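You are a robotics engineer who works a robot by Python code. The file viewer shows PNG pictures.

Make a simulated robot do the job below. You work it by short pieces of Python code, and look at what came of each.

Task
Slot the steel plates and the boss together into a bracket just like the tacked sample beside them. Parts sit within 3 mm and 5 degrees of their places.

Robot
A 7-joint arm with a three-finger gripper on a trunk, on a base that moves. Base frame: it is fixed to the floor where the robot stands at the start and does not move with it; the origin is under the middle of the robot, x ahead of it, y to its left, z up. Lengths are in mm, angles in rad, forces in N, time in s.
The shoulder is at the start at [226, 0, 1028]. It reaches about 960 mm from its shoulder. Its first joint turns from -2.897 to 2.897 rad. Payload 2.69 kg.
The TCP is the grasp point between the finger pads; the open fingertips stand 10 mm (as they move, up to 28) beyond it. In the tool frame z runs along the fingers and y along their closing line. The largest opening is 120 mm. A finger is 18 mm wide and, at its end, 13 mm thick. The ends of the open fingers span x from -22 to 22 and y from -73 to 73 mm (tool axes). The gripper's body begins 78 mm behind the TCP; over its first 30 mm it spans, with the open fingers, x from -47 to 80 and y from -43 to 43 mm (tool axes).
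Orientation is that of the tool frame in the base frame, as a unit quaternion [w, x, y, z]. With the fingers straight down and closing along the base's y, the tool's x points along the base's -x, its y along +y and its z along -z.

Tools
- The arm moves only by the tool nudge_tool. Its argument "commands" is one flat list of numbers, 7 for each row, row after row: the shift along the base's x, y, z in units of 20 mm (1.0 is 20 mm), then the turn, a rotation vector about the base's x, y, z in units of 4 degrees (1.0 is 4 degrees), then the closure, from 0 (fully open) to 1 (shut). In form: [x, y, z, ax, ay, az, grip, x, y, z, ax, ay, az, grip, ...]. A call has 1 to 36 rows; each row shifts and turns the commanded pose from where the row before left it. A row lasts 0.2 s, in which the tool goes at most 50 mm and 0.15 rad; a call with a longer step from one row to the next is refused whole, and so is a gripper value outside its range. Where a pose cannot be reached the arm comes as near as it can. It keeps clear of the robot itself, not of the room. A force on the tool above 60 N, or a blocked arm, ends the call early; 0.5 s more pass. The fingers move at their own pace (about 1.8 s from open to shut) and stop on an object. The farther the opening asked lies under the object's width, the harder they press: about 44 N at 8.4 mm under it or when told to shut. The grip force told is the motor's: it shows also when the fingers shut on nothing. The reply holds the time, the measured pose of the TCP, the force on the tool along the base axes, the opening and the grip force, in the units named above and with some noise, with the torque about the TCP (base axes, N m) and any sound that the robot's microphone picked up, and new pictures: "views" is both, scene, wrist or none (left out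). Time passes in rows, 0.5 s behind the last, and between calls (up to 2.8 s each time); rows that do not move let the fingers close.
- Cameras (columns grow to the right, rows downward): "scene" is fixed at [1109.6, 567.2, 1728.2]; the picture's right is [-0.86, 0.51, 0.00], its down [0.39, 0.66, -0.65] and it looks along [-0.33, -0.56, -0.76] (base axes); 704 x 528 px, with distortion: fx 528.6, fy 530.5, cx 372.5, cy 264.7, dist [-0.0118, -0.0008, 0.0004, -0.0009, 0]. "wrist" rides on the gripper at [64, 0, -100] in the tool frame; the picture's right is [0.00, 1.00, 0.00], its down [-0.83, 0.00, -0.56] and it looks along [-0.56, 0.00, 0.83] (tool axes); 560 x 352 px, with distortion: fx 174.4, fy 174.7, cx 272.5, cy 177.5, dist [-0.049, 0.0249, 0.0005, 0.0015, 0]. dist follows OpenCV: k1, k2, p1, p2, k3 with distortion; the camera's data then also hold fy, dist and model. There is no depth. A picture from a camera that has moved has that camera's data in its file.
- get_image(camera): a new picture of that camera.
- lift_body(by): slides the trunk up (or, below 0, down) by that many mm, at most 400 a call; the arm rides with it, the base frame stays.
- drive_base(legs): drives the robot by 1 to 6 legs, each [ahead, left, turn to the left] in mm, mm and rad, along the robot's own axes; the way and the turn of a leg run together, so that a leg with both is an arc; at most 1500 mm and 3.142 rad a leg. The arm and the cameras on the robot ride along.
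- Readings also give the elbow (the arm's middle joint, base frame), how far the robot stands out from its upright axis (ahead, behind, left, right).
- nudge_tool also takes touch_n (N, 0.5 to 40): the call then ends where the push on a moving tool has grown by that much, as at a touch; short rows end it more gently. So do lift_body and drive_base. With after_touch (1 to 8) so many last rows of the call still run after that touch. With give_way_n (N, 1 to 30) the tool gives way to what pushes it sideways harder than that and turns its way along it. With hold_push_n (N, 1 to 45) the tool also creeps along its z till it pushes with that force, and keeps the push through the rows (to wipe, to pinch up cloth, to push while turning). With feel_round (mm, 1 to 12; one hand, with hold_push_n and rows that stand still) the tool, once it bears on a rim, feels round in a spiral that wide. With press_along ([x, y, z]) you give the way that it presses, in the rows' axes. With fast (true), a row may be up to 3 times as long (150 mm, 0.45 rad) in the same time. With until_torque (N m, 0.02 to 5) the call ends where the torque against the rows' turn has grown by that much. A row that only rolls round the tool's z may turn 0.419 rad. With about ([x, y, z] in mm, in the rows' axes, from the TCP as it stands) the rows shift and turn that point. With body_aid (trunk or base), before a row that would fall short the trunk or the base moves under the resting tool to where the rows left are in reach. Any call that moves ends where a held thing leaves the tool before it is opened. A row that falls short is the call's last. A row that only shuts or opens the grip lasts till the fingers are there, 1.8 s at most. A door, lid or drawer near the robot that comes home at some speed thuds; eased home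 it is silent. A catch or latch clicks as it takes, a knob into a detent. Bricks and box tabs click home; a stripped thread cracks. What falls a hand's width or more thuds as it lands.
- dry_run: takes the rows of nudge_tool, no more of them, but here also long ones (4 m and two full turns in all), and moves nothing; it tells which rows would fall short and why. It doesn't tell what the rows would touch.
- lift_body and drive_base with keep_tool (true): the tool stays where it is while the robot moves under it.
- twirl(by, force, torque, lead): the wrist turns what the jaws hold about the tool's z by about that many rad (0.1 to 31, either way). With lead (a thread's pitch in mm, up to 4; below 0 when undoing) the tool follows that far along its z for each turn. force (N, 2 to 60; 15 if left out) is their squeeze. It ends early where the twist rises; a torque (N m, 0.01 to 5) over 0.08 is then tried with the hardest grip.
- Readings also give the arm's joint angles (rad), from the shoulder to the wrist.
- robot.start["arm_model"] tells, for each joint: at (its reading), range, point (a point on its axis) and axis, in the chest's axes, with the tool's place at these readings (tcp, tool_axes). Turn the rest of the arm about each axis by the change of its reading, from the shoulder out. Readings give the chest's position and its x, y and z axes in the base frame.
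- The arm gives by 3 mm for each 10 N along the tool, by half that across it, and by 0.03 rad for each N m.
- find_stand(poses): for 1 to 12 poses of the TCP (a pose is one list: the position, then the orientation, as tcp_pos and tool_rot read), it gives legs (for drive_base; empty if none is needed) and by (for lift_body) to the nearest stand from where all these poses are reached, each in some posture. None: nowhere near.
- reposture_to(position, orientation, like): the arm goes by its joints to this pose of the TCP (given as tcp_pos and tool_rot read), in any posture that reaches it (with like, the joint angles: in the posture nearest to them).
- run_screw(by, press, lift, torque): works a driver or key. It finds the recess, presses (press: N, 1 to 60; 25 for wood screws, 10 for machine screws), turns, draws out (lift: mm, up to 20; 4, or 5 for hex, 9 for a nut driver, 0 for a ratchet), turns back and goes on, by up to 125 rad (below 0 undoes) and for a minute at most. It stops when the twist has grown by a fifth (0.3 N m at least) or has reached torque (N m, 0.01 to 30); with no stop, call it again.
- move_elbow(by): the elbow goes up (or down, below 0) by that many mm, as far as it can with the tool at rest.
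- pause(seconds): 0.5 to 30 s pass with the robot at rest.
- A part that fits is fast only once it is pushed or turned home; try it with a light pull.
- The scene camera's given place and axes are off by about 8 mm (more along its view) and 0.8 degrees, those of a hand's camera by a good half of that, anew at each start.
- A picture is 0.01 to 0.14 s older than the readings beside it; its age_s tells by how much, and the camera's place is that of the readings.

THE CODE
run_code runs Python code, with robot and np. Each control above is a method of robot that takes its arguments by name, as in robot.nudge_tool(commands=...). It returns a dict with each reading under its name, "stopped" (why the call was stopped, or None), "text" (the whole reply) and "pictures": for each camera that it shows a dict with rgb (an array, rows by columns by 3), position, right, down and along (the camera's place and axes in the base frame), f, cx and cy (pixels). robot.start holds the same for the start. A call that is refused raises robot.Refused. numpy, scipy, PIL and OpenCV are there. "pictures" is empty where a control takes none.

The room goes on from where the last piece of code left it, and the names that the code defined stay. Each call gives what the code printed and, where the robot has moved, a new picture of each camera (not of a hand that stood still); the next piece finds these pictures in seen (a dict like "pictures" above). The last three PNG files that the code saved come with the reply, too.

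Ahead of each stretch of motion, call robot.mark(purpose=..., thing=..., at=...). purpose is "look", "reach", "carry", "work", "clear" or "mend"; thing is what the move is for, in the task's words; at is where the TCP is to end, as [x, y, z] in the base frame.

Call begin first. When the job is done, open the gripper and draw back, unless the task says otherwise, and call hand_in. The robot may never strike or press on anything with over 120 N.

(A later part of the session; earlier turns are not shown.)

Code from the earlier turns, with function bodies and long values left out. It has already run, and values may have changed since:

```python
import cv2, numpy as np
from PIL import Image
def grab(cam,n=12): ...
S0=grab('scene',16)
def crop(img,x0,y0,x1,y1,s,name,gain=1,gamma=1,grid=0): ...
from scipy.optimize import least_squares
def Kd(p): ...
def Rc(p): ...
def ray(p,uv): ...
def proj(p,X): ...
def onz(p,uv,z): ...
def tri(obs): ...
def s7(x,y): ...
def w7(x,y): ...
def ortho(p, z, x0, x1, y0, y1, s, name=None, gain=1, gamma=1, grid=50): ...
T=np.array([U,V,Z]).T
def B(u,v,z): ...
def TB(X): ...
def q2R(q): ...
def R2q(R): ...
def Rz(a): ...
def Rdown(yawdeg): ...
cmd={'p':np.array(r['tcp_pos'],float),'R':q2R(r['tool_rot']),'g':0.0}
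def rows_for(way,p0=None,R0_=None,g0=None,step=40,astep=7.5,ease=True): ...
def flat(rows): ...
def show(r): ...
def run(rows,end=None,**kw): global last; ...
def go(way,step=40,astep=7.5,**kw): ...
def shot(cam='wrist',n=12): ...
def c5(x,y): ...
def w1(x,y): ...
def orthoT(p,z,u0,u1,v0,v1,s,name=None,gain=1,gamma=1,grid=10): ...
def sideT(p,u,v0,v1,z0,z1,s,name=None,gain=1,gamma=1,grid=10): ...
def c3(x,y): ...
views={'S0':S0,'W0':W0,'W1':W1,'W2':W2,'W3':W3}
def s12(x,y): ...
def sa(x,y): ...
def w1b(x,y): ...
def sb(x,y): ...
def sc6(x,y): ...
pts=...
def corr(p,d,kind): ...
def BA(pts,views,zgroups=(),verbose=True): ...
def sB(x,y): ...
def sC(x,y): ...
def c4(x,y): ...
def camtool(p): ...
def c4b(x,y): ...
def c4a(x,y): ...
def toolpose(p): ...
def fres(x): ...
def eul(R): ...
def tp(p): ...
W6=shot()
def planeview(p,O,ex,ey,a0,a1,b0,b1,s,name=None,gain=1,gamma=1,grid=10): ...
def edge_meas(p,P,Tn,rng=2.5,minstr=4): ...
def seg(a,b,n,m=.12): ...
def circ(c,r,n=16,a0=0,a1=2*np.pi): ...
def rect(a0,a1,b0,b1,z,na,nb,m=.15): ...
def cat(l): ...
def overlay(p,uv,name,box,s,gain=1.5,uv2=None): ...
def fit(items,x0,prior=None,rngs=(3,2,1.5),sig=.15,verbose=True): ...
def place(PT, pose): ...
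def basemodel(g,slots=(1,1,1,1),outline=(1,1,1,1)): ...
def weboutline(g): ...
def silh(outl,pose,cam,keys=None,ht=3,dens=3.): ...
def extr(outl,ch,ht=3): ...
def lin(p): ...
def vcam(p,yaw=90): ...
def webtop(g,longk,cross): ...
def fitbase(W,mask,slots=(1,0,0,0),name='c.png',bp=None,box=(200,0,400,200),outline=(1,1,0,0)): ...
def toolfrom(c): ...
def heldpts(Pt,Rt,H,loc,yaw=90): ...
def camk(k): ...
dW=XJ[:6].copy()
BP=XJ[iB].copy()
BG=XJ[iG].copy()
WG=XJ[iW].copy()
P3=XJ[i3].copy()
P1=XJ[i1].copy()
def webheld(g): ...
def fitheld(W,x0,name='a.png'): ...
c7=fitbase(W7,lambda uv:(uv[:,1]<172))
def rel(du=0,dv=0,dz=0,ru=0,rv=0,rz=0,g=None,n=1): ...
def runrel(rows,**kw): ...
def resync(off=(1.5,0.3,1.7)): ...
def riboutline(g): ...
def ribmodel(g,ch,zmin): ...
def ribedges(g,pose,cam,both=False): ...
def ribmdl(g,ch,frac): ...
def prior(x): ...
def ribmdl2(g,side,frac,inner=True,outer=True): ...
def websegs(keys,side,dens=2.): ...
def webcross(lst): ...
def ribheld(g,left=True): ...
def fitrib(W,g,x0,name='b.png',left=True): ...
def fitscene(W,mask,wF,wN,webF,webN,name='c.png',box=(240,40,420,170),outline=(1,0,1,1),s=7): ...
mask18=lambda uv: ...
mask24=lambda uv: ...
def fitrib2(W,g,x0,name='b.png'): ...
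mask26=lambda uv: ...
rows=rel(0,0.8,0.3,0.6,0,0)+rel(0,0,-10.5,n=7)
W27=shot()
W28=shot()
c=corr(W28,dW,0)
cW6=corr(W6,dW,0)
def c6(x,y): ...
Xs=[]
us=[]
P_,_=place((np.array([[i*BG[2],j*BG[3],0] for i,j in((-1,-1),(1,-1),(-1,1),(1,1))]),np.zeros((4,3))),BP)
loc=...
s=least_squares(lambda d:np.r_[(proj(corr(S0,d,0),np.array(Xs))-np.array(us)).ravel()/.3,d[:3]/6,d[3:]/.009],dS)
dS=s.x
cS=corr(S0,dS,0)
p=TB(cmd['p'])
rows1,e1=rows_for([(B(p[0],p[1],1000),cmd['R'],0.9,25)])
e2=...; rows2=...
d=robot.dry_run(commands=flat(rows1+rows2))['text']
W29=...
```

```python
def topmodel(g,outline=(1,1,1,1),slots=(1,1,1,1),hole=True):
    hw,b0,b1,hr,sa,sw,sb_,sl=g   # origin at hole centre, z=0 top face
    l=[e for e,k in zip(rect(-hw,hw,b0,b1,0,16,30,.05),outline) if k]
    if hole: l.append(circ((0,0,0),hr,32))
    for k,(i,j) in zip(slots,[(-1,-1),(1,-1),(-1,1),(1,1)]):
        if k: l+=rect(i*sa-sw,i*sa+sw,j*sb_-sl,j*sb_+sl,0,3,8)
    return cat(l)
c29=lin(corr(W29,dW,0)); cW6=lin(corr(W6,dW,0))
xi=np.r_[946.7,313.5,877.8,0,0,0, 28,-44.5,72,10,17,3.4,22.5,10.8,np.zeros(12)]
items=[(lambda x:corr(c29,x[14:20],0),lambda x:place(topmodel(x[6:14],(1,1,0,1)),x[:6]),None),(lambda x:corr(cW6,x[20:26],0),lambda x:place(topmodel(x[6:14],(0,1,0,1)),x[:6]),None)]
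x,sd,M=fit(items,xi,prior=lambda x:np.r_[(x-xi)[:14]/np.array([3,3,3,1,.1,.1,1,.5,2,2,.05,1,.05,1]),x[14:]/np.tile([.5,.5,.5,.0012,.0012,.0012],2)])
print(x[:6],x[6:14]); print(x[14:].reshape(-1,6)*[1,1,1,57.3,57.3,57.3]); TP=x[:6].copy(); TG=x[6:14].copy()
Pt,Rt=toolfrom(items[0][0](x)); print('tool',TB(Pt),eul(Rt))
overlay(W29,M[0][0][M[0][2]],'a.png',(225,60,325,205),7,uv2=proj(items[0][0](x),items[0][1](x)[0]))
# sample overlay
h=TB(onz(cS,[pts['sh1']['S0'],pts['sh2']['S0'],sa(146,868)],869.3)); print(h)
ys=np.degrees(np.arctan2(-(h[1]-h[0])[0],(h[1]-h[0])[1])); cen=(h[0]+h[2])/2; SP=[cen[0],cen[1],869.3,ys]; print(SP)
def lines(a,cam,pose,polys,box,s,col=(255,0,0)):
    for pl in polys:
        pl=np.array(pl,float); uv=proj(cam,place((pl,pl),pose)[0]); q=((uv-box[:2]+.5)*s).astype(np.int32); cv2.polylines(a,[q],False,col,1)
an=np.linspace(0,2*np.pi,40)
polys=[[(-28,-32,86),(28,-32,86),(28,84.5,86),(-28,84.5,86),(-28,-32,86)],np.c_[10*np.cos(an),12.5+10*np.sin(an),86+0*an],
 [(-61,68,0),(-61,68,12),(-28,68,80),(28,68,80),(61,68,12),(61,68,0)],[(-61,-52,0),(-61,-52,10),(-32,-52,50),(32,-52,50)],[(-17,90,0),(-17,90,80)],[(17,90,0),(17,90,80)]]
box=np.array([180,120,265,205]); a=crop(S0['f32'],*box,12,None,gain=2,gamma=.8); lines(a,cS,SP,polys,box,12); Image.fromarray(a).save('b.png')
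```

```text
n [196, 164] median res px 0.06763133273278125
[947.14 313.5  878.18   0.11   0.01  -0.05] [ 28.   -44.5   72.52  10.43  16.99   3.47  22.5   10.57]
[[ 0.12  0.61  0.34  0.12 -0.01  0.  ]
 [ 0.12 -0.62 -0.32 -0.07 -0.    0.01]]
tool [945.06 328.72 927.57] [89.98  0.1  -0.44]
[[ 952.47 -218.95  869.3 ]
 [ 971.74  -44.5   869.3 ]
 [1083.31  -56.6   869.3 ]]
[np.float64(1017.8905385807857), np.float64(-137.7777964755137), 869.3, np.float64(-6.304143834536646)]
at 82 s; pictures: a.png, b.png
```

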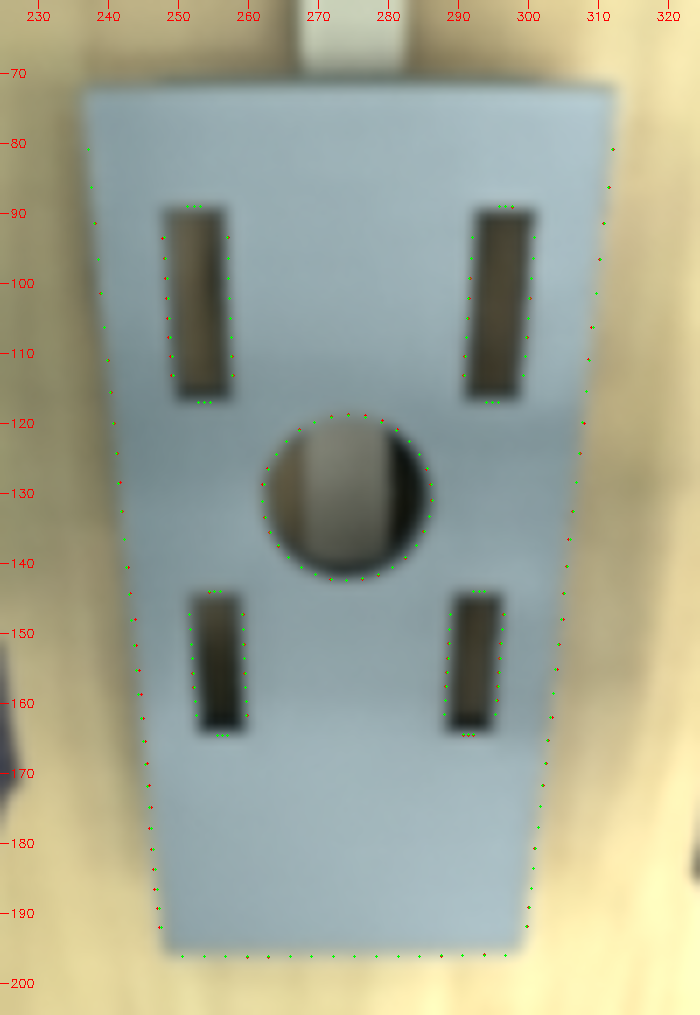

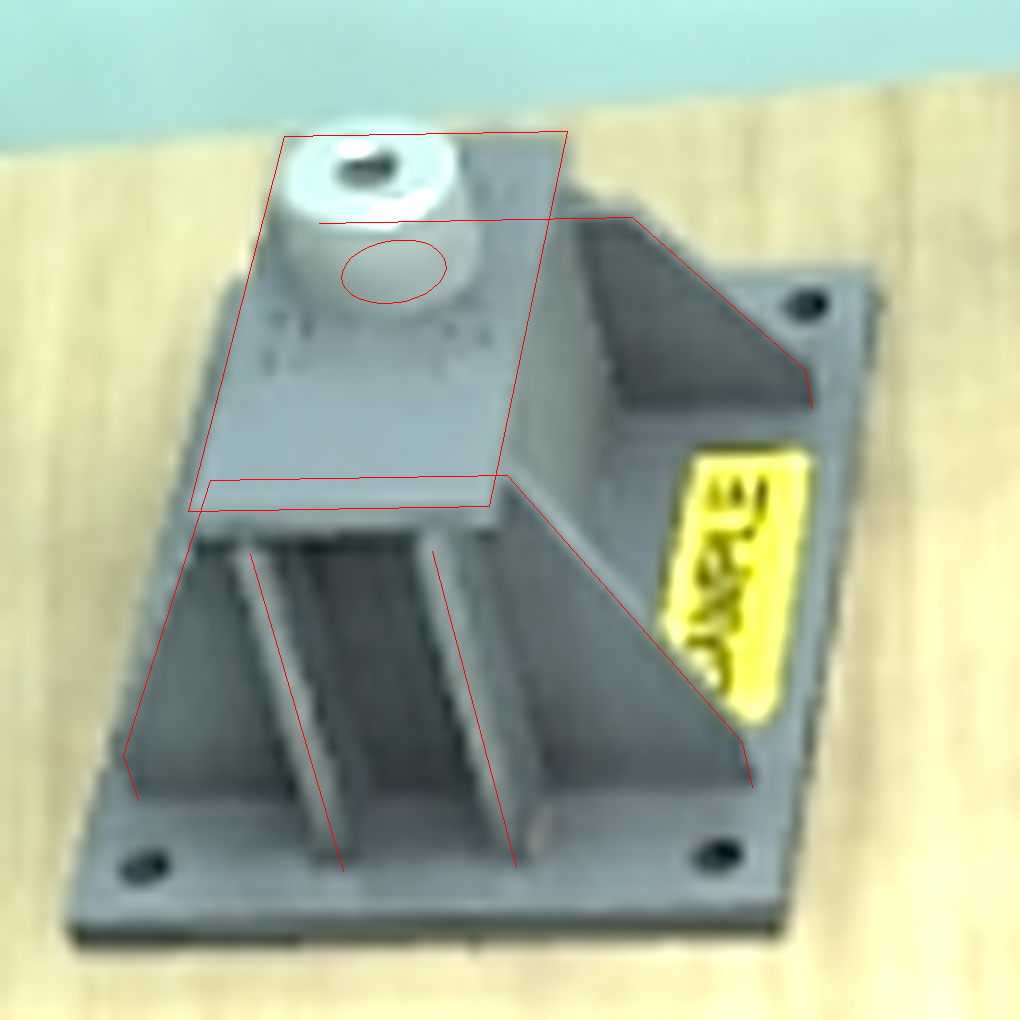

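```python
rows=rel(2.1,0.8,-17,0.4,-0.1,0.1,g=0.44)+rel(0,0,-18,g=0.44,n=2)+rel(g=0.7)
r=runrel(rows)
W30=shot(); print(tp(W30))
def fittop(W,x0,name='a.png',mask=None,outline=(1,1,0,1),slots=(1,1,1,1)):
    vc=vcam(W); mdl=topmodel(TG,outline,slots)
    x,sd,M=fit([(lambda x:vc,lambda x:place(mdl,x),mask)],x0,prior=lambda x:np.r_[(x-x0)/[2,2,2,1,1,1]],rngs=(3,2,1.5))
    print('top held',x,sd)
    overlay(W,M[0][0][M[0][2]],name,(210,60,345,230),6,gain=1.6,uv2=proj(vc,place(mdl,x)[0]))
    return x
masktop=lambda uv:~((uv[:,1]>130)&(uv[:,1]<215)&((uv[:,0]<247)|(uv[:,0]>307)))
HP30=fittop(W30,np.array([0,-16,-14.3,0,0,0.]),mask=masktop)
```

```text
t 84.3 stop None tcp(uvz) [946.08 329.46 892.4 ] yaw/pitch/roll [89.9  -0.07  0.51] F(uvz) [ 0.31 -0.52 -0.1 ] M [ 0.04 -0.04  0.03] w 55.7 gf 40.2 q [-0.956, 1.735, 1.463, 1.689, 1.401, 1.662, 0.827]
   >> joints allow a turn about the tool's z of: [2.094, -3.84]
(array([947.63, 328.43, 893.07]), array([90.15, -0.09,  0.5 ]))
n [153] median res px 0.08888373807470545
top held [ -0.13 -15.58 -14.25  -0.1   -0.44  -0.01] [0.02 0.04 0.07 0.04 0.05 0.14]
at 84 s; pictures: scene, wrist, a.png
```

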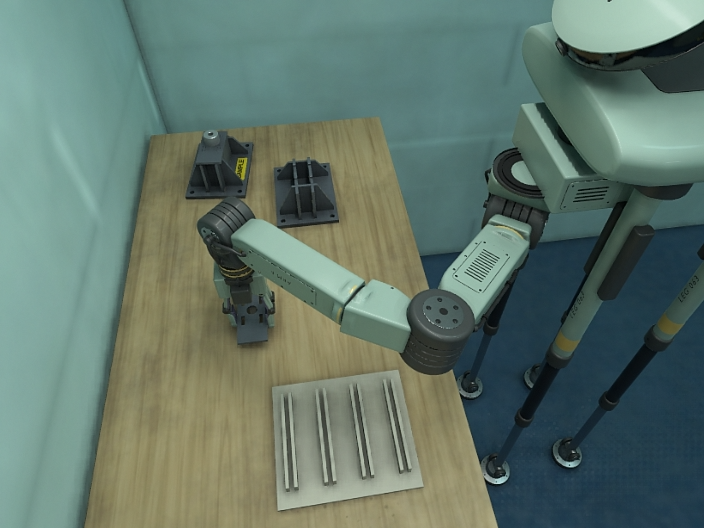

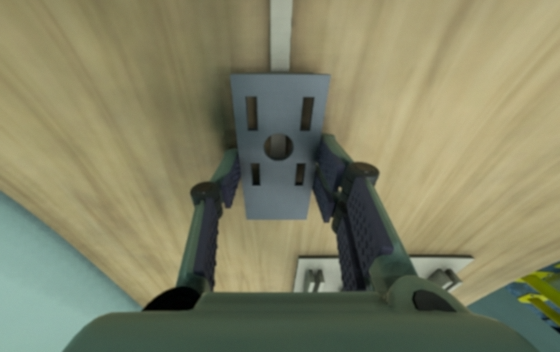

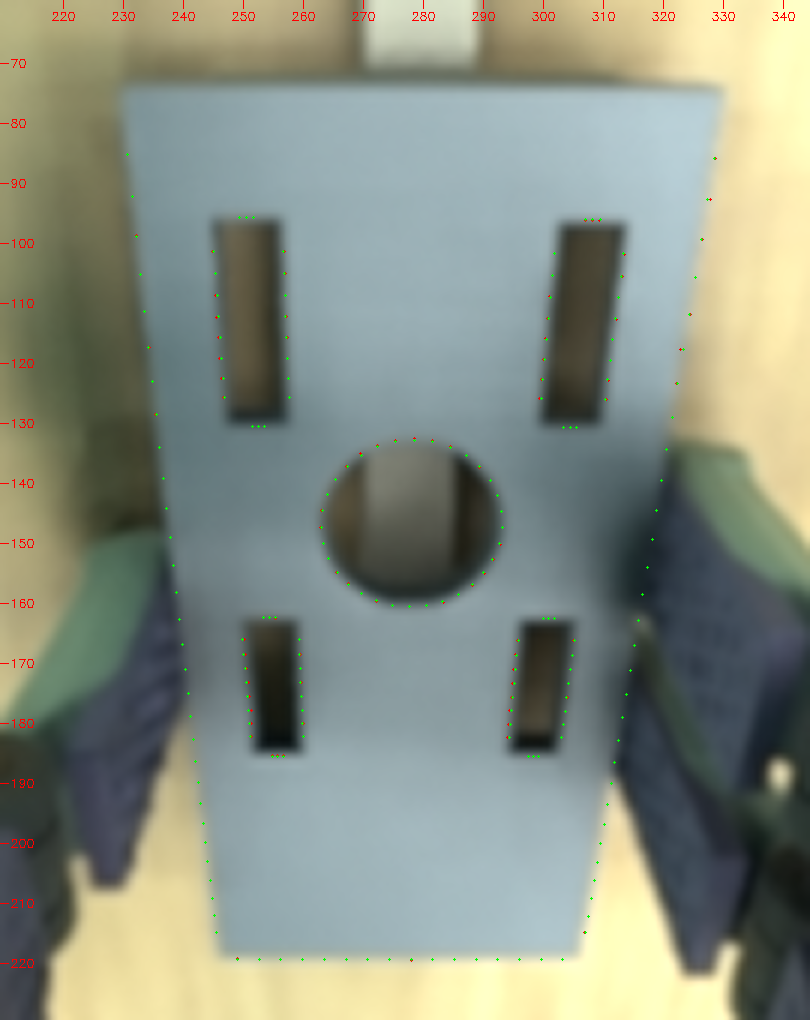

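```python
p=TB(cmd['p']); print(p,eul(cmd['R']))
Rk=cmd['R'].copy()
way=[(B(p[0],p[1],912),Rk,0.7,12),(B(p[0]-10,p[1]-15,950),Rk,0.7,35),(B(845,140,1005),Rk,0.7,42),(B(818,22,1000),Rk,0.7,40),(B(816.5,8,980),Rk,0.7,14)]
rows,end=rows_for(way); print(len(rows),robot.dry_run(commands=flat(rows))['text'])
robot.mark(purpose="carry",thing="top plate onto the webs' tabs",at=list(B(818.6,9,969.6)))
r=run(rows,end)
W31=shot(); print(tp(W31))
HP31=fittop(W31,HP30,mask=masktop)
crop(W31['f32'],185,0,375,230,5,'b.png',gain=1.8,grid=10)
```

```text
[946.1 326.8 890. ] [89.9 -0.1  0.4]
15 every row is in reach
t 87.8 stop None tcp(uvz) [818.07  10.24 982.2 ] yaw/pitch/roll [89.9  -0.07  0.51] F(uvz) [-0.45  0.04 -2.8 ] M [-0.01  0.01  0.02] w 55.7 gf 43.4 q [-0.356, 1.941, 1.372, 1.773, 1.168, 1.688, 0.099]
   >> joints allow a turn about the tool's z of: [2.967, -3.142]
(array([818.29,   8.65, 982.87]), array([89.99, -0.12,  0.41]))
n [136] median res px 0.09450484821854545
top held [ -0.14 -15.58 -14.18  -0.14  -0.51  -0.  ] [0.02 0.04 0.09 0.04 0.06 0.14]
at 88 s; pictures: scene, wrist, a.png, b.png
```

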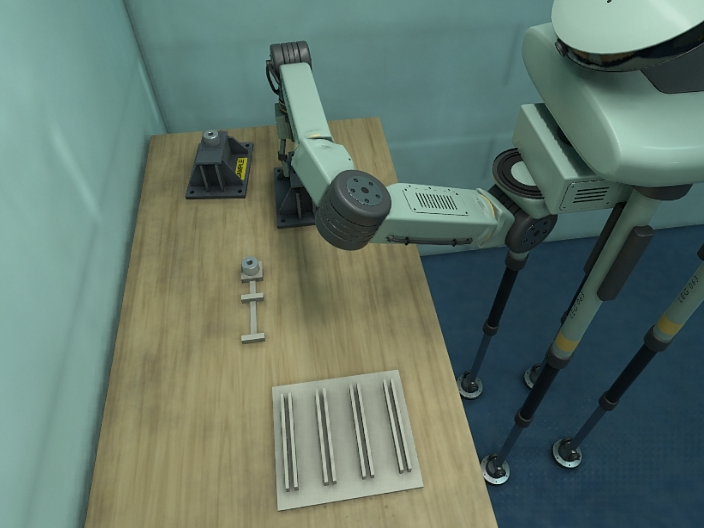

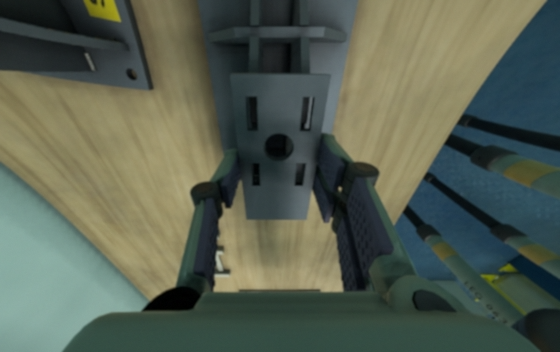

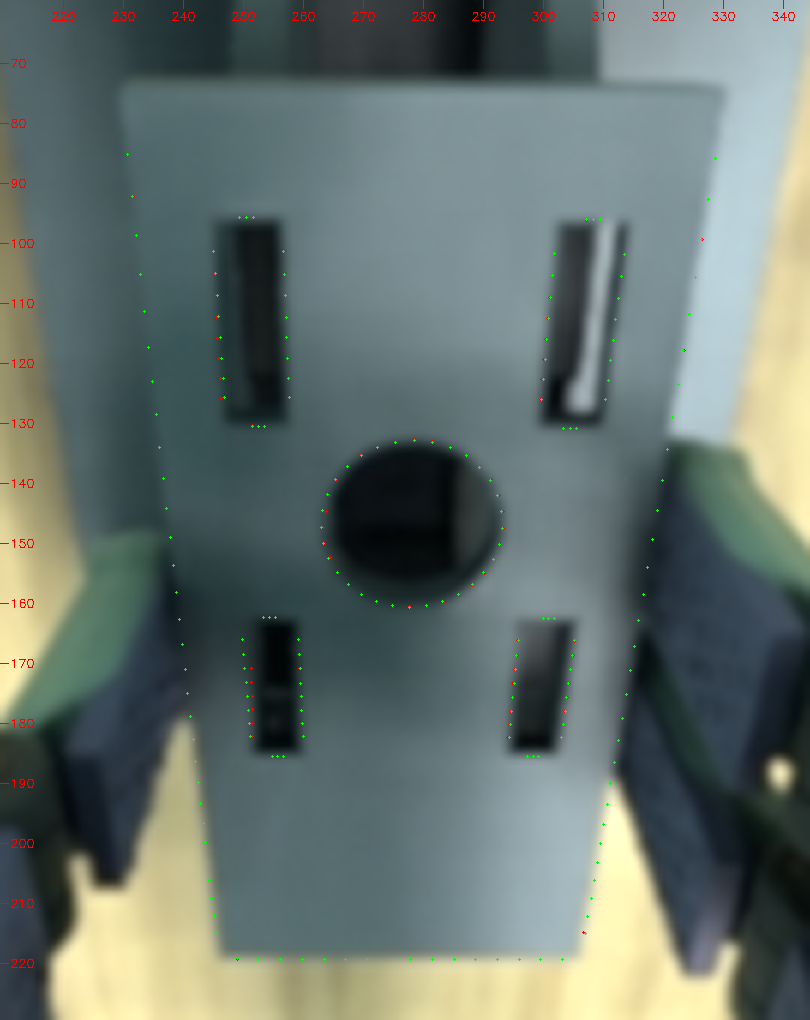

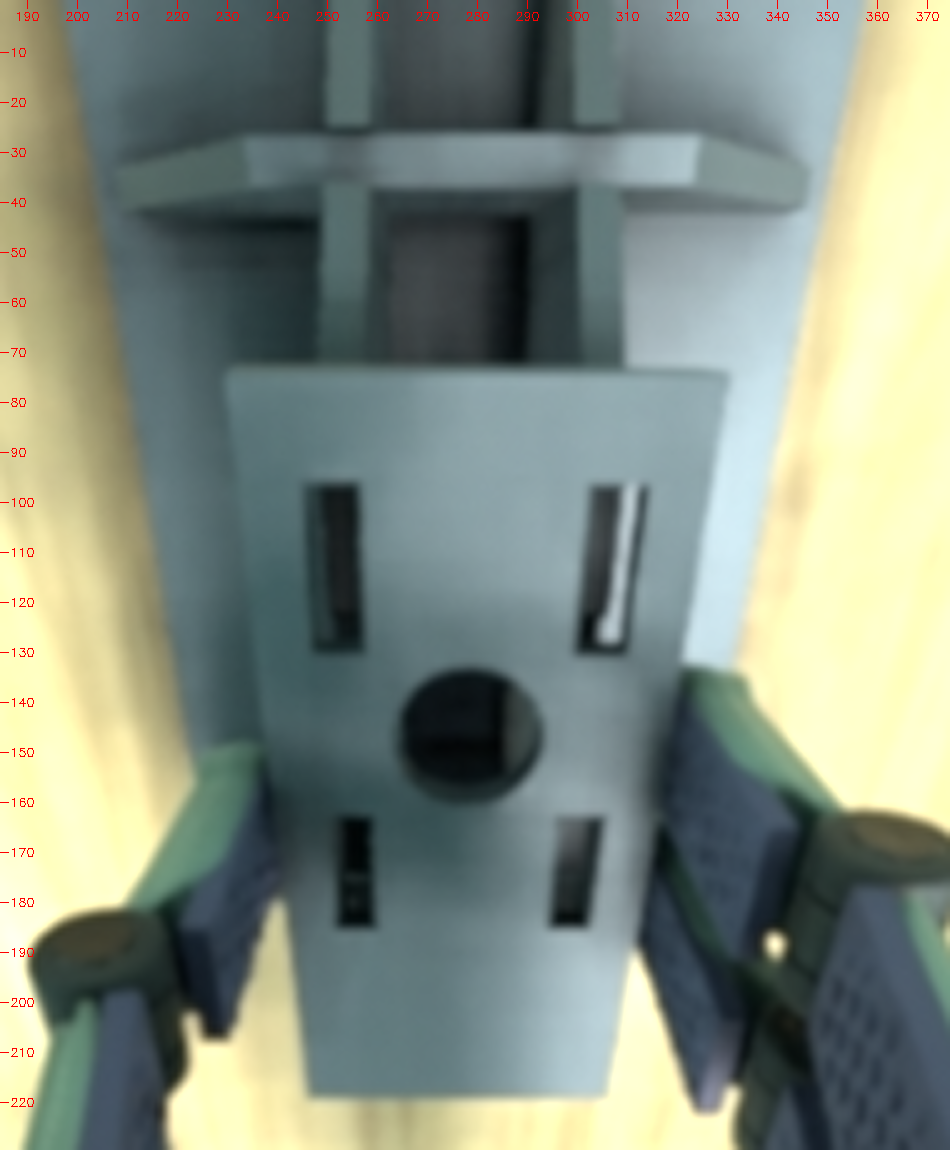

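```python
c0=lin(corr(W31,dW,0))
bm=place(cat([seg((s_*70,-100,0),(s_*70,15,0),30,.02) for s_ in(-1,1)]),BP)
wF=np.array([835.6,-19.1,949.3,0.1,0,0]); wN=np.array([801.4,-19.1,949.3,.1,0,0])
o=weboutline(WG)
def wl(s_): 
    p,q=o['s2']; a=seg((s_*3,)+p,(s_*3,)+q,14,.08); p,q=o['s1']; b=seg((s_*3,)+q,(s_*3,p[0]-6,p[1]-5.5),10,.1); return [a,b]
wmF=cat(wl(1)+wl(-1)+webcross([('s2',0)])); wmN=cat(wl(1)+wl(-1)+webcross([('s2',0)])+[seg((-3,-18,6),(-3,-3,6),8,.1)])
rb=cat([seg((a0,s_*3,0),(a1,s_*3,0),6,.1) for s_ in(-1,1) for a0,a1 in((-30,-22),(-12,12),(22,30))]+[seg((s_*32,-3,0),(s_*32,3,0),3,.3) for s_ in(-1,1)])
# the sample's base as a further fixed landmark, tied in through picture W7
sm=cat([seg((-70,60,0),(-70,100,0),14,.05),seg((-68,102,0),(-20,102,0),14,.05),circ((-56,88,0),5.5)])
cc7=lin(c7) if 'L' not in c7 else c7
xs,_,Ms=fit([(lambda x:c7,lambda x:place(cat([seg((-68,102,0),(-20,102,0),14,.05),circ((-56,88,0),5.5)]),x),None)],np.array(SP),prior=lambda x:(x-np.array(SP))/[3,3,.01,.3]); print('sample',xs)
smp=place(cat([seg((-68,102,0),(-20,102,0),14,.05),circ((-56,88,0),5.5)]),xs)
xi=np.r_[np.zeros(6),wF,wN,818.5,-74.1,919.3,0.1]
cf=lambda x:corr(c0,x[:6],0)
items=[(cf,lambda x:bm,lambda uv:uv[:,1]<128),(cf,lambda x:place(wmF,x[6:12]),None),(cf,lambda x:place(wmN,x[12:18]),None),(cf,lambda x:place(rb,x[18:22]),None),(cf,lambda x:smp,None)]
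x,sd,M=fit(items,xi,prior=lambda x:(x-xi)/np.array([1.5,1.5,1.5,.002,.002,.002]+[.4,.25,.1,.15,.02,.1]*2+[.4,.4,.2,.5]),rngs=(2.5,2,1.5))
print(x[:3],np.degrees(x[3:6]),sd[:3]);print(x[6:12],x[12:18],x[18:])
c31=cf(x); Pt,Rt=toolfrom(c31); print('tool',TB(Pt),eul(Rt))
print(heldpts(Pt,Rt,HP31,[(17,-22.5,-6),(17,22.5,-6),(-17,-22.5,-6),(-17,22.5,-6)]))
for w in (x[6:12],x[12:18]): print('tabs',TB(place((np.array([(0,-10,6.),(0,35,6)]),np.zeros((2,3))),w)[0]))
overlay(W31,np.vstack([m[0][m[2]] for m in M]),'a.png',(90,0,370,135),5,gain=1.8,uv2=np.vstack([proj(c31,it[1](x)[0]) for it in items]))
a=crop(W31['f32'],238,88,322,192,10,None,gain=3,grid=10)
for w in (x[6:12],x[12:18]): lines(a,c31,w,[[(-3,b0,6),(3,b0,6),(3,b0+20,6),(-3,b0+20,6),(-3,b0,6)] for b0 in(-20,25)],np.array([238,88]),10)
Image.fromarray(a).save('b.png')
```

```text
n [30] median res px 0.08041698643092478
sample [1017.75 -137.67  869.3    -6.18]
n [48, 34, 41, 41, 30] median res px 0.13022919693146595
[0.47 0.5  1.28] [ 0.14  0.   -0.32] [0.27 0.42 0.29]
[834.74 -18.76 949.28   0.37   0.    -0.07] [800.78 -17.81 949.26  -0.24   0.    -0.07] [817.93 -73.79 919.17   0.59]
tool [817.81   9.53 981.93] [90.25 -0.29  0.28]
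[[834.89 -28.47 961.85]
 [834.81  16.53 961.67]
 [800.89 -28.53 961.68]
 [800.81  16.47 961.5 ]]
tabs [[834.8  -28.76 955.28]
 [834.51  16.24 955.28]]
tabs [[800.73 -27.81 955.26]
 [800.92  17.19 955.26]]
at 88 s; pictures: a.png, b.png
```

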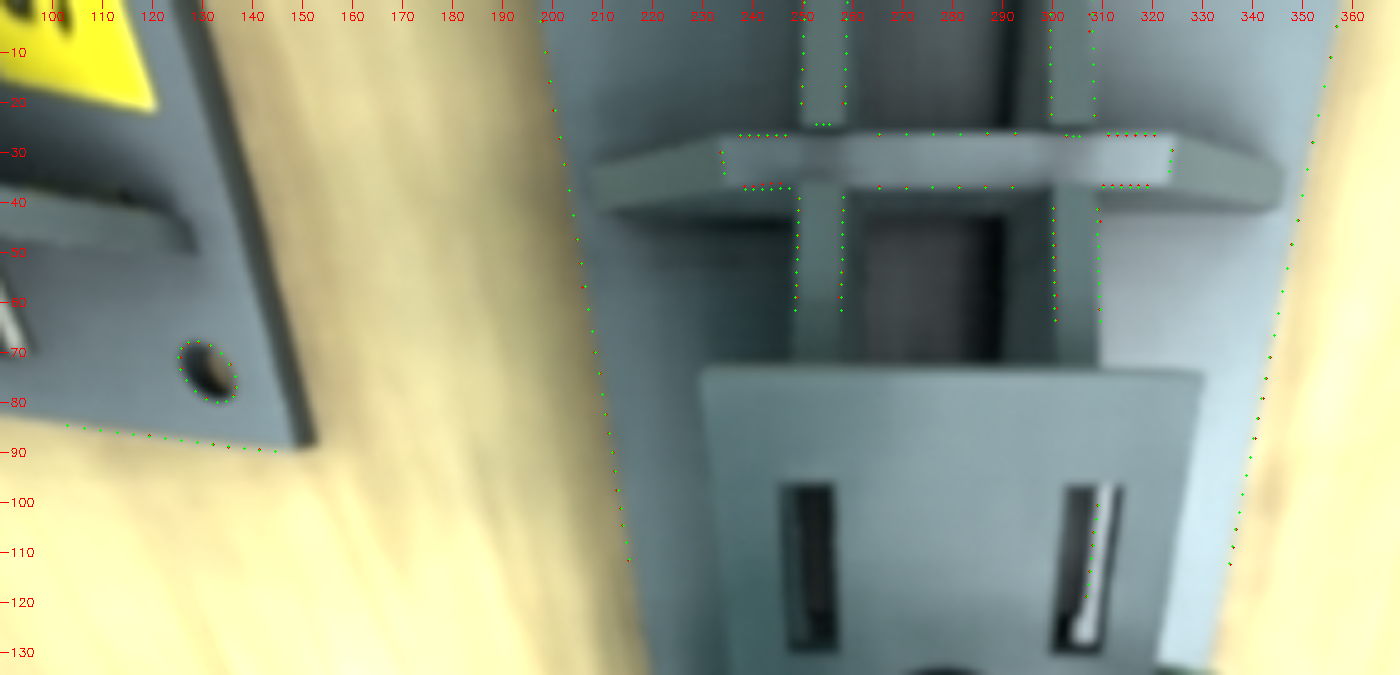

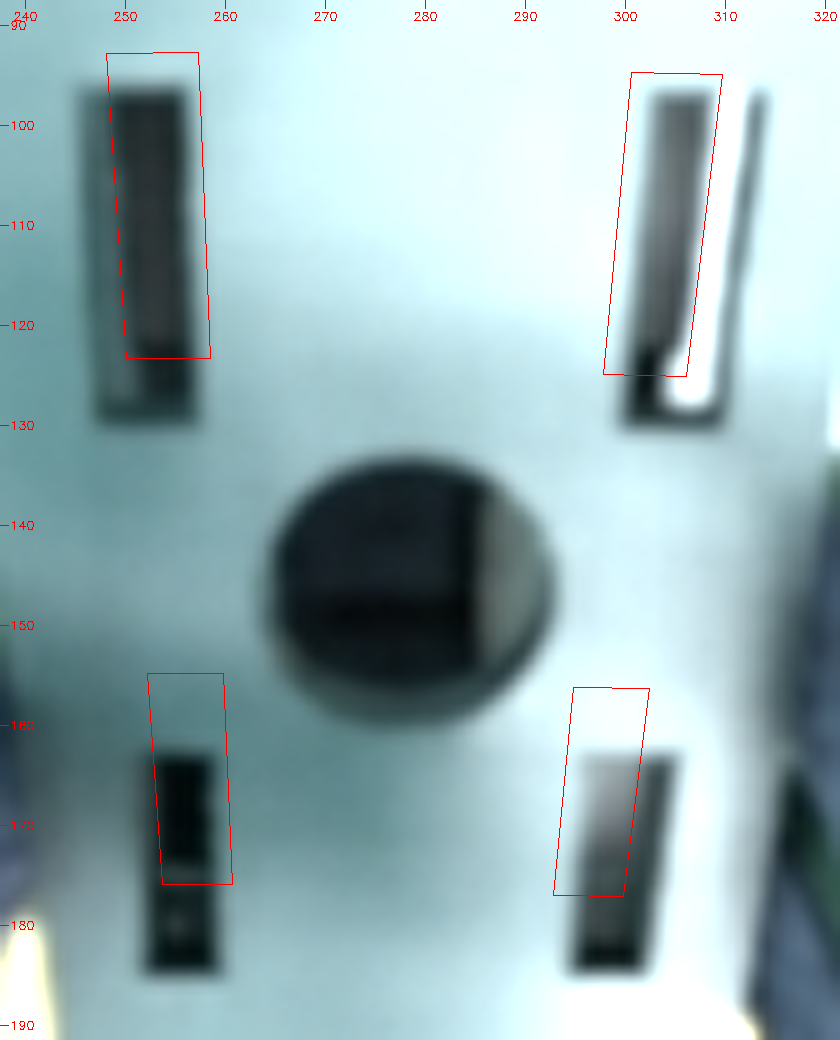

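```python
r=runrel(rel(-0.1,-0.2,-3.5,0,0.2,0)+rel(dz=-11.5,n=9),touch_n=6)
W32=shot(); print(tp(W32))
HP32=fittop(W32,HP31,mask=masktop,slots=(0,0,0,0))
crop(W32['f32'],185,0,375,230,5,'b.png',gain=1.8,grid=10)
```

```text
t 90.0 stop None tcp(uvz) [818.05   8.94 970.  ] yaw/pitch/roll [89.9  -0.07  0.51] F(uvz) [-0.01  0.85  0.5 ] M [ 0.17 -0.01  0.02] w 55.7 gf 43.6 q [-0.358, 1.927, 1.389, 1.791, 1.185, 1.669, 0.093]
   >> joints allow a turn about the tool's z of: [2.967, -3.142]
(array([818.37,   9.52, 968.79]), array([90.1 , -0.02,  0.52]))
n [60] median res px 0.058601392447991646
top held [ -0.25 -15.59 -14.16  -0.19  -0.46  -0.39] [0.03 0.07 0.13 0.08 0.07 0.19]
at 90 s; pictures: scene, wrist, a.png, b.png
```

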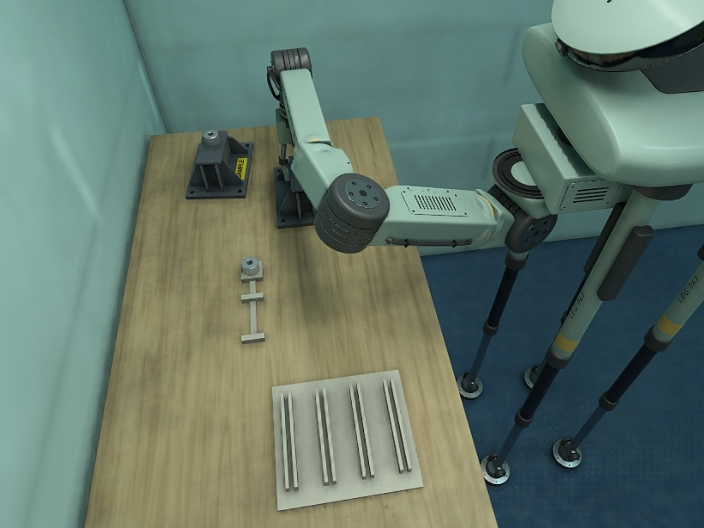

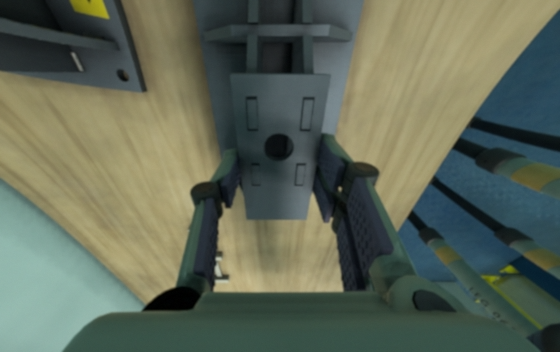

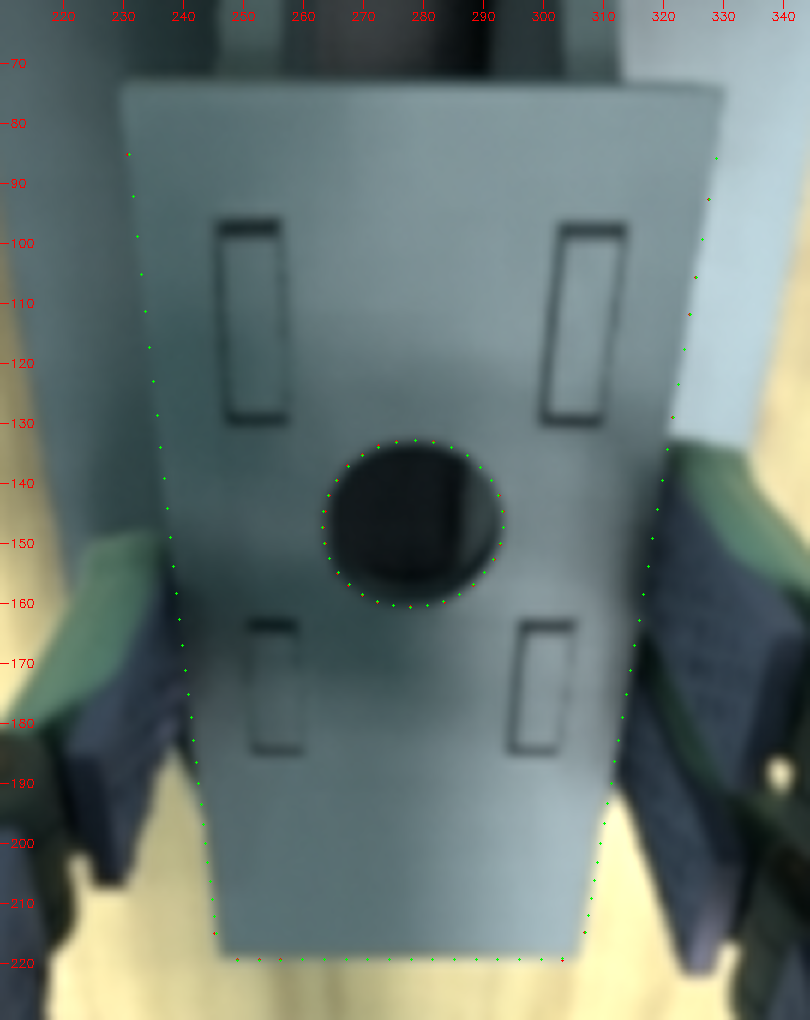

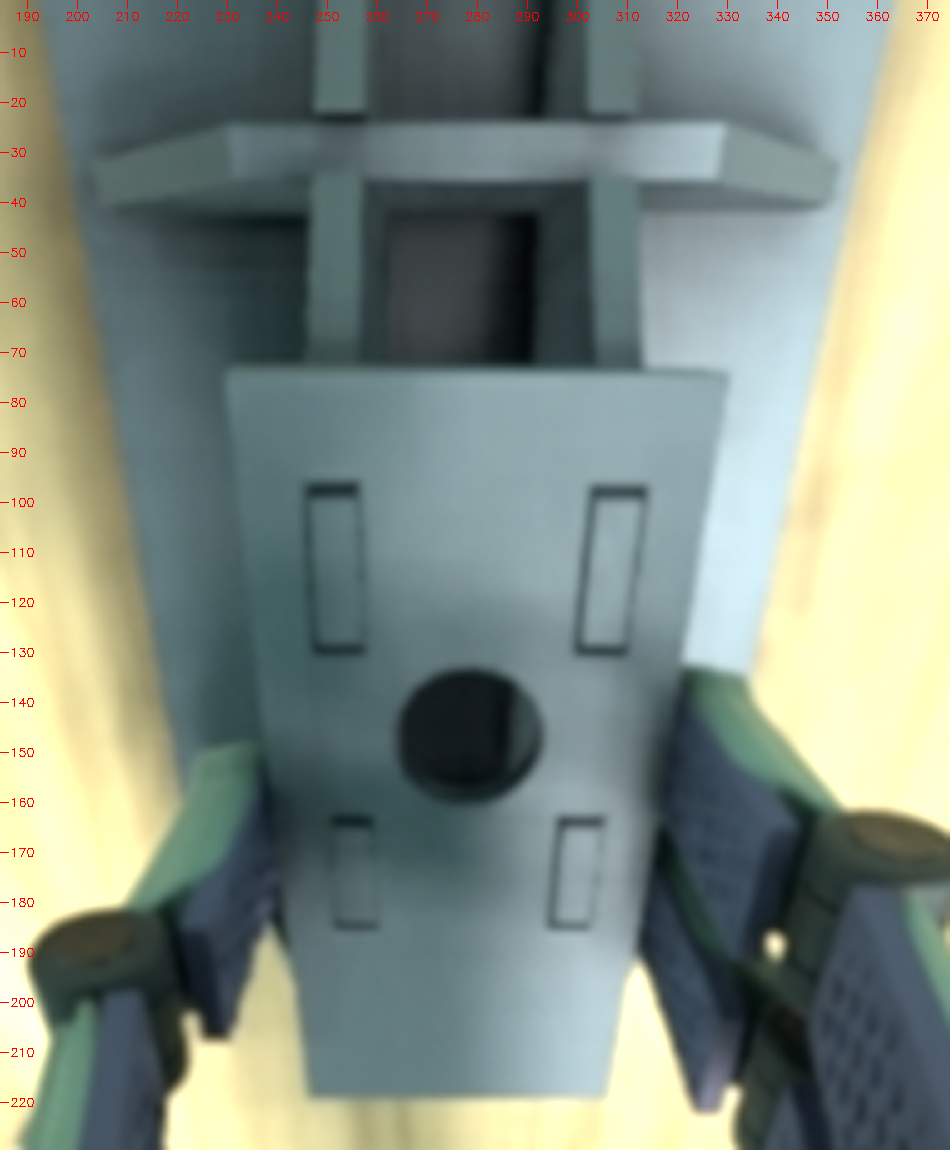

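```python
p=TB(cmd['p']); print(p)
rows0=rel(g=0.42)
rows1,e1=rows_for([(B(p[0],p[1],1003),cmd['R'],0.42,20)],g0=.42)
rows2,e2=rows_for([(B(870,110,1003),Rdown(89.9),0.5,40),(B(940,198,965),Rdown(89.9),0.5,40),(B(945.5,205.5,937),Rdown(89.9),0.5,16)],*e1)
d=robot.dry_run(commands=flat(rows0+rows1+rows2))['text']; print(len(rows1+rows2),d)
if d.startswith('every'):
    robot.mark(purpose="clear",thing="top plate",at=list(e1[0]))
    r=run(rows0+rows1,e1)
    W33=shot(); print(tp(W33))
    robot.mark(purpose="reach",thing="boss",at=list(B(947,207.5,903)))
    r=run(rows2,e2)
    W34=shot(); S34=shot('scene'); print(tp(W34))
    crop(W34['f32'],220,70,335,200,8,'a.png',gain=1.2,grid=10)
    crop(S34['f32'],180,120,350,235,7,'c.png',gain=1.8,grid=10)
    crop(S0['f32'],232,248,272,290,20,'b.png',gain=1.5,grid=5)
```

```text
[816.4   7.8 965. ]
10 every row is in reach
t 91.3 stop None tcp(uvz) [ 819.59   10.19 1007.2 ] yaw/pitch/roll [89.9  -0.1   0.35] F(uvz) [-0.16  0.69 -0.5 ] M [0.02 0.02 0.  ] w 69.3 gf 0.0 q [-0.351, 1.972, 1.34, 1.73, 1.136, 1.724, 0.117]
   >> joints allow a turn about the tool's z of: [2.967, -3.142]
(array([ 821.23,    9.85, 1007.06]), array([90.1 , -0.11,  0.41]))
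t 93.4 stop None tcp(uvz) [946.44 206.87 940.5 ] yaw/pitch/roll [89.74  0.   -0.  ] F(uvz) [-0.76  0.56 -0.1 ] M [-0.02  0.    0.02] w 60.4 gf 0.1 q [-0.71, 1.796, 1.403, 1.634, 1.333, 1.719, 0.616]
   >> joints allow a turn about the tool's z of: [2.269, -3.665]
(array([948.06, 206.51, 939.72]), array([90.11, -0.08,  0.02]))
at 93 s; pictures: scene, wrist, a.png, c.png, b.png
```

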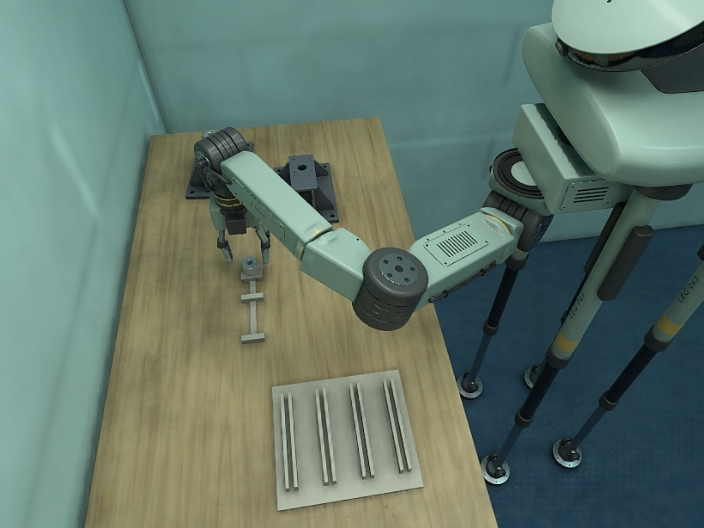

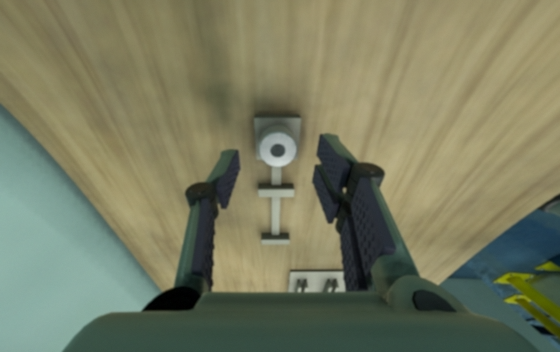

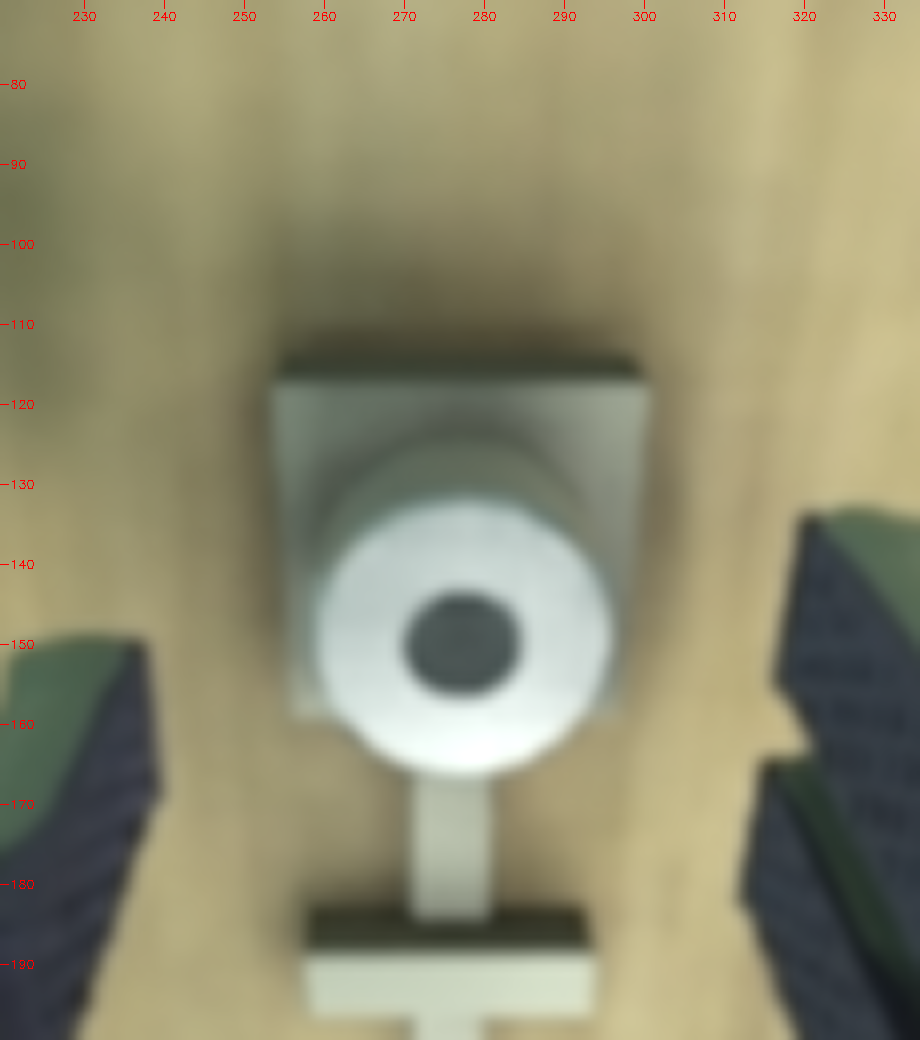

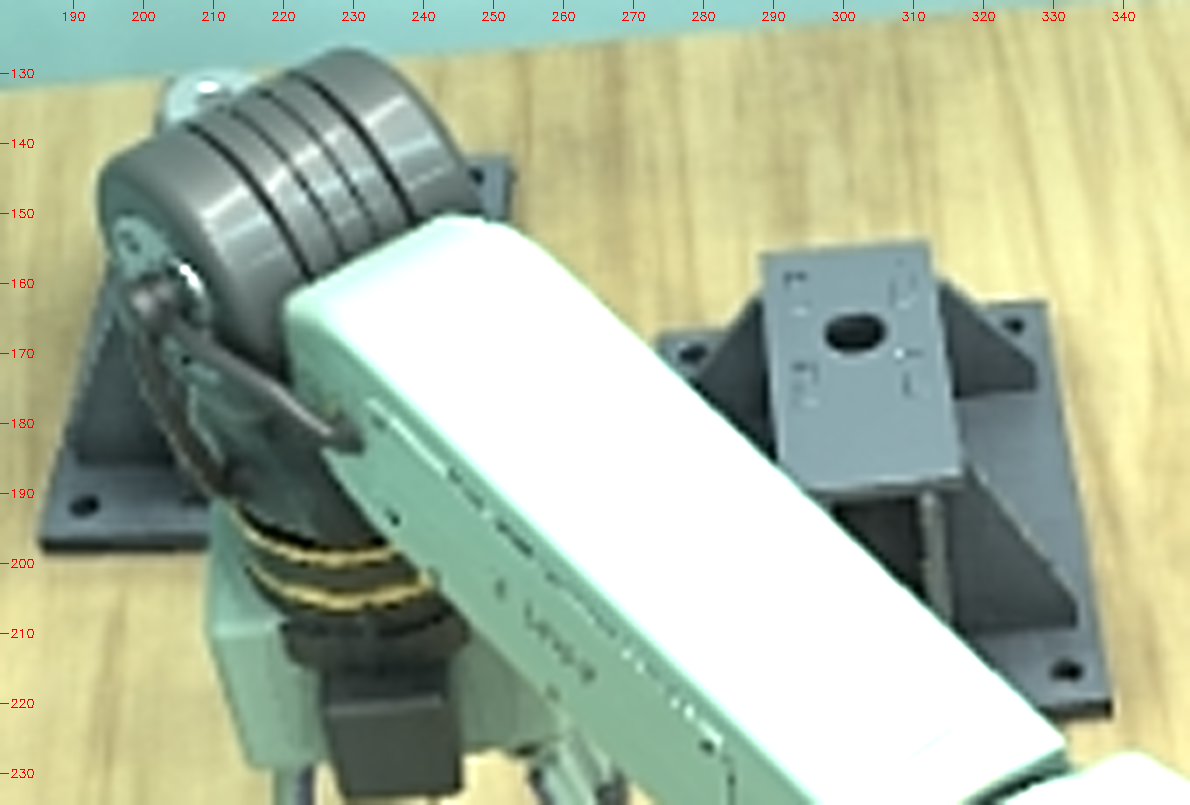

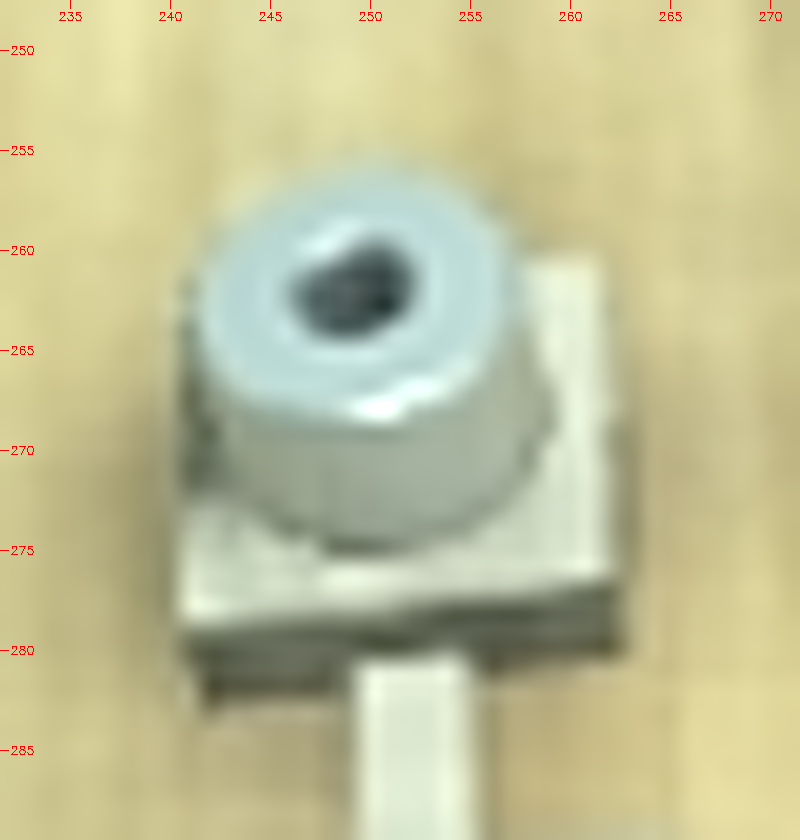

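```python
c34=lin(corr(W34,dW,0))
X,e=tri([(c34,(277.35,149.9)),(cS,(249.1,262.0))]); print(TB(X),e)
for a,b,n in (((253.4,116.8),None,'-v+u'),((300.7,116.9),(261.6,260.3),'-v-u'),((256,159.2),(240.3,278.8),'+v+u'),((296.8,159),(262.1,276.3),'+v-u')):
    if b: X2,e=tri([(c34,a),(cS,b)]); print(n,TB(X2),e)
xi=np.r_[TB(X),7,17,np.zeros(12)]
def bossm(x,outer=True): return place(cat([circ((0,0,0),x[3],32)]+([circ((0,0,0),x[4],48)] if outer else [])),[x[0],x[1],x[2],0])
items=[(lambda x:corr(c34,x[5:11],0),bossm,None),(lambda x:corr(cW6,x[11:17],0),lambda x:bossm(x,False),None),(lambda x:lin(cS),lambda x:bossm(x,False),None)]
x,sd,M=fit(items,xi,prior=lambda x:np.r_[(x-xi)[:5]/3,x[5:]/np.tile([.5,.5,.5,.0012,.0012,.0012],2)]); print(x[:5],x[5:].reshape(-1,6)*[1,1,1,57.3,57.3,57.3])
BO=x[:5].copy(); Pt,Rt=toolfrom(items[0][0](x)); print('tool',TB(Pt),eul(Rt))
overlay(W34,M[0][0][M[0][2]],'a.png',(245,105,310,175),12,gain=1.2,uv2=proj(items[0][0](x),bossm(x)[0]))
```

```text
[947.33 206.42 896.65] [array([ 0.1, -0. ]), array([-0.,  0.])]
-v-u [925.12 184.25 872.11] [array([ 0.5, -0.1]), array([-0.2,  0.1])]
+v+u [969.07 228.52 872.88] [array([-0.1,  0. ]), array([ 0.1, -0. ])]
+v-u [925.21 228.21 872.5 ] [array([ 0.4, -0.1]), array([-0.2,  0.1])]
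n [80, 20, 32] median res px 0.07822545742026195
[946.82 207.25 897.27   6.42  15.45] [[ 0.68  0.04  4.56  0.02  0.02  0.  ]
 [-0.03 -0.09 -0.07  0.01 -0.    0.  ]]
tool [947.32 209.07 935.96] [90.12 -0.06  0.  ]
at 93 s; pictures: a.png
```

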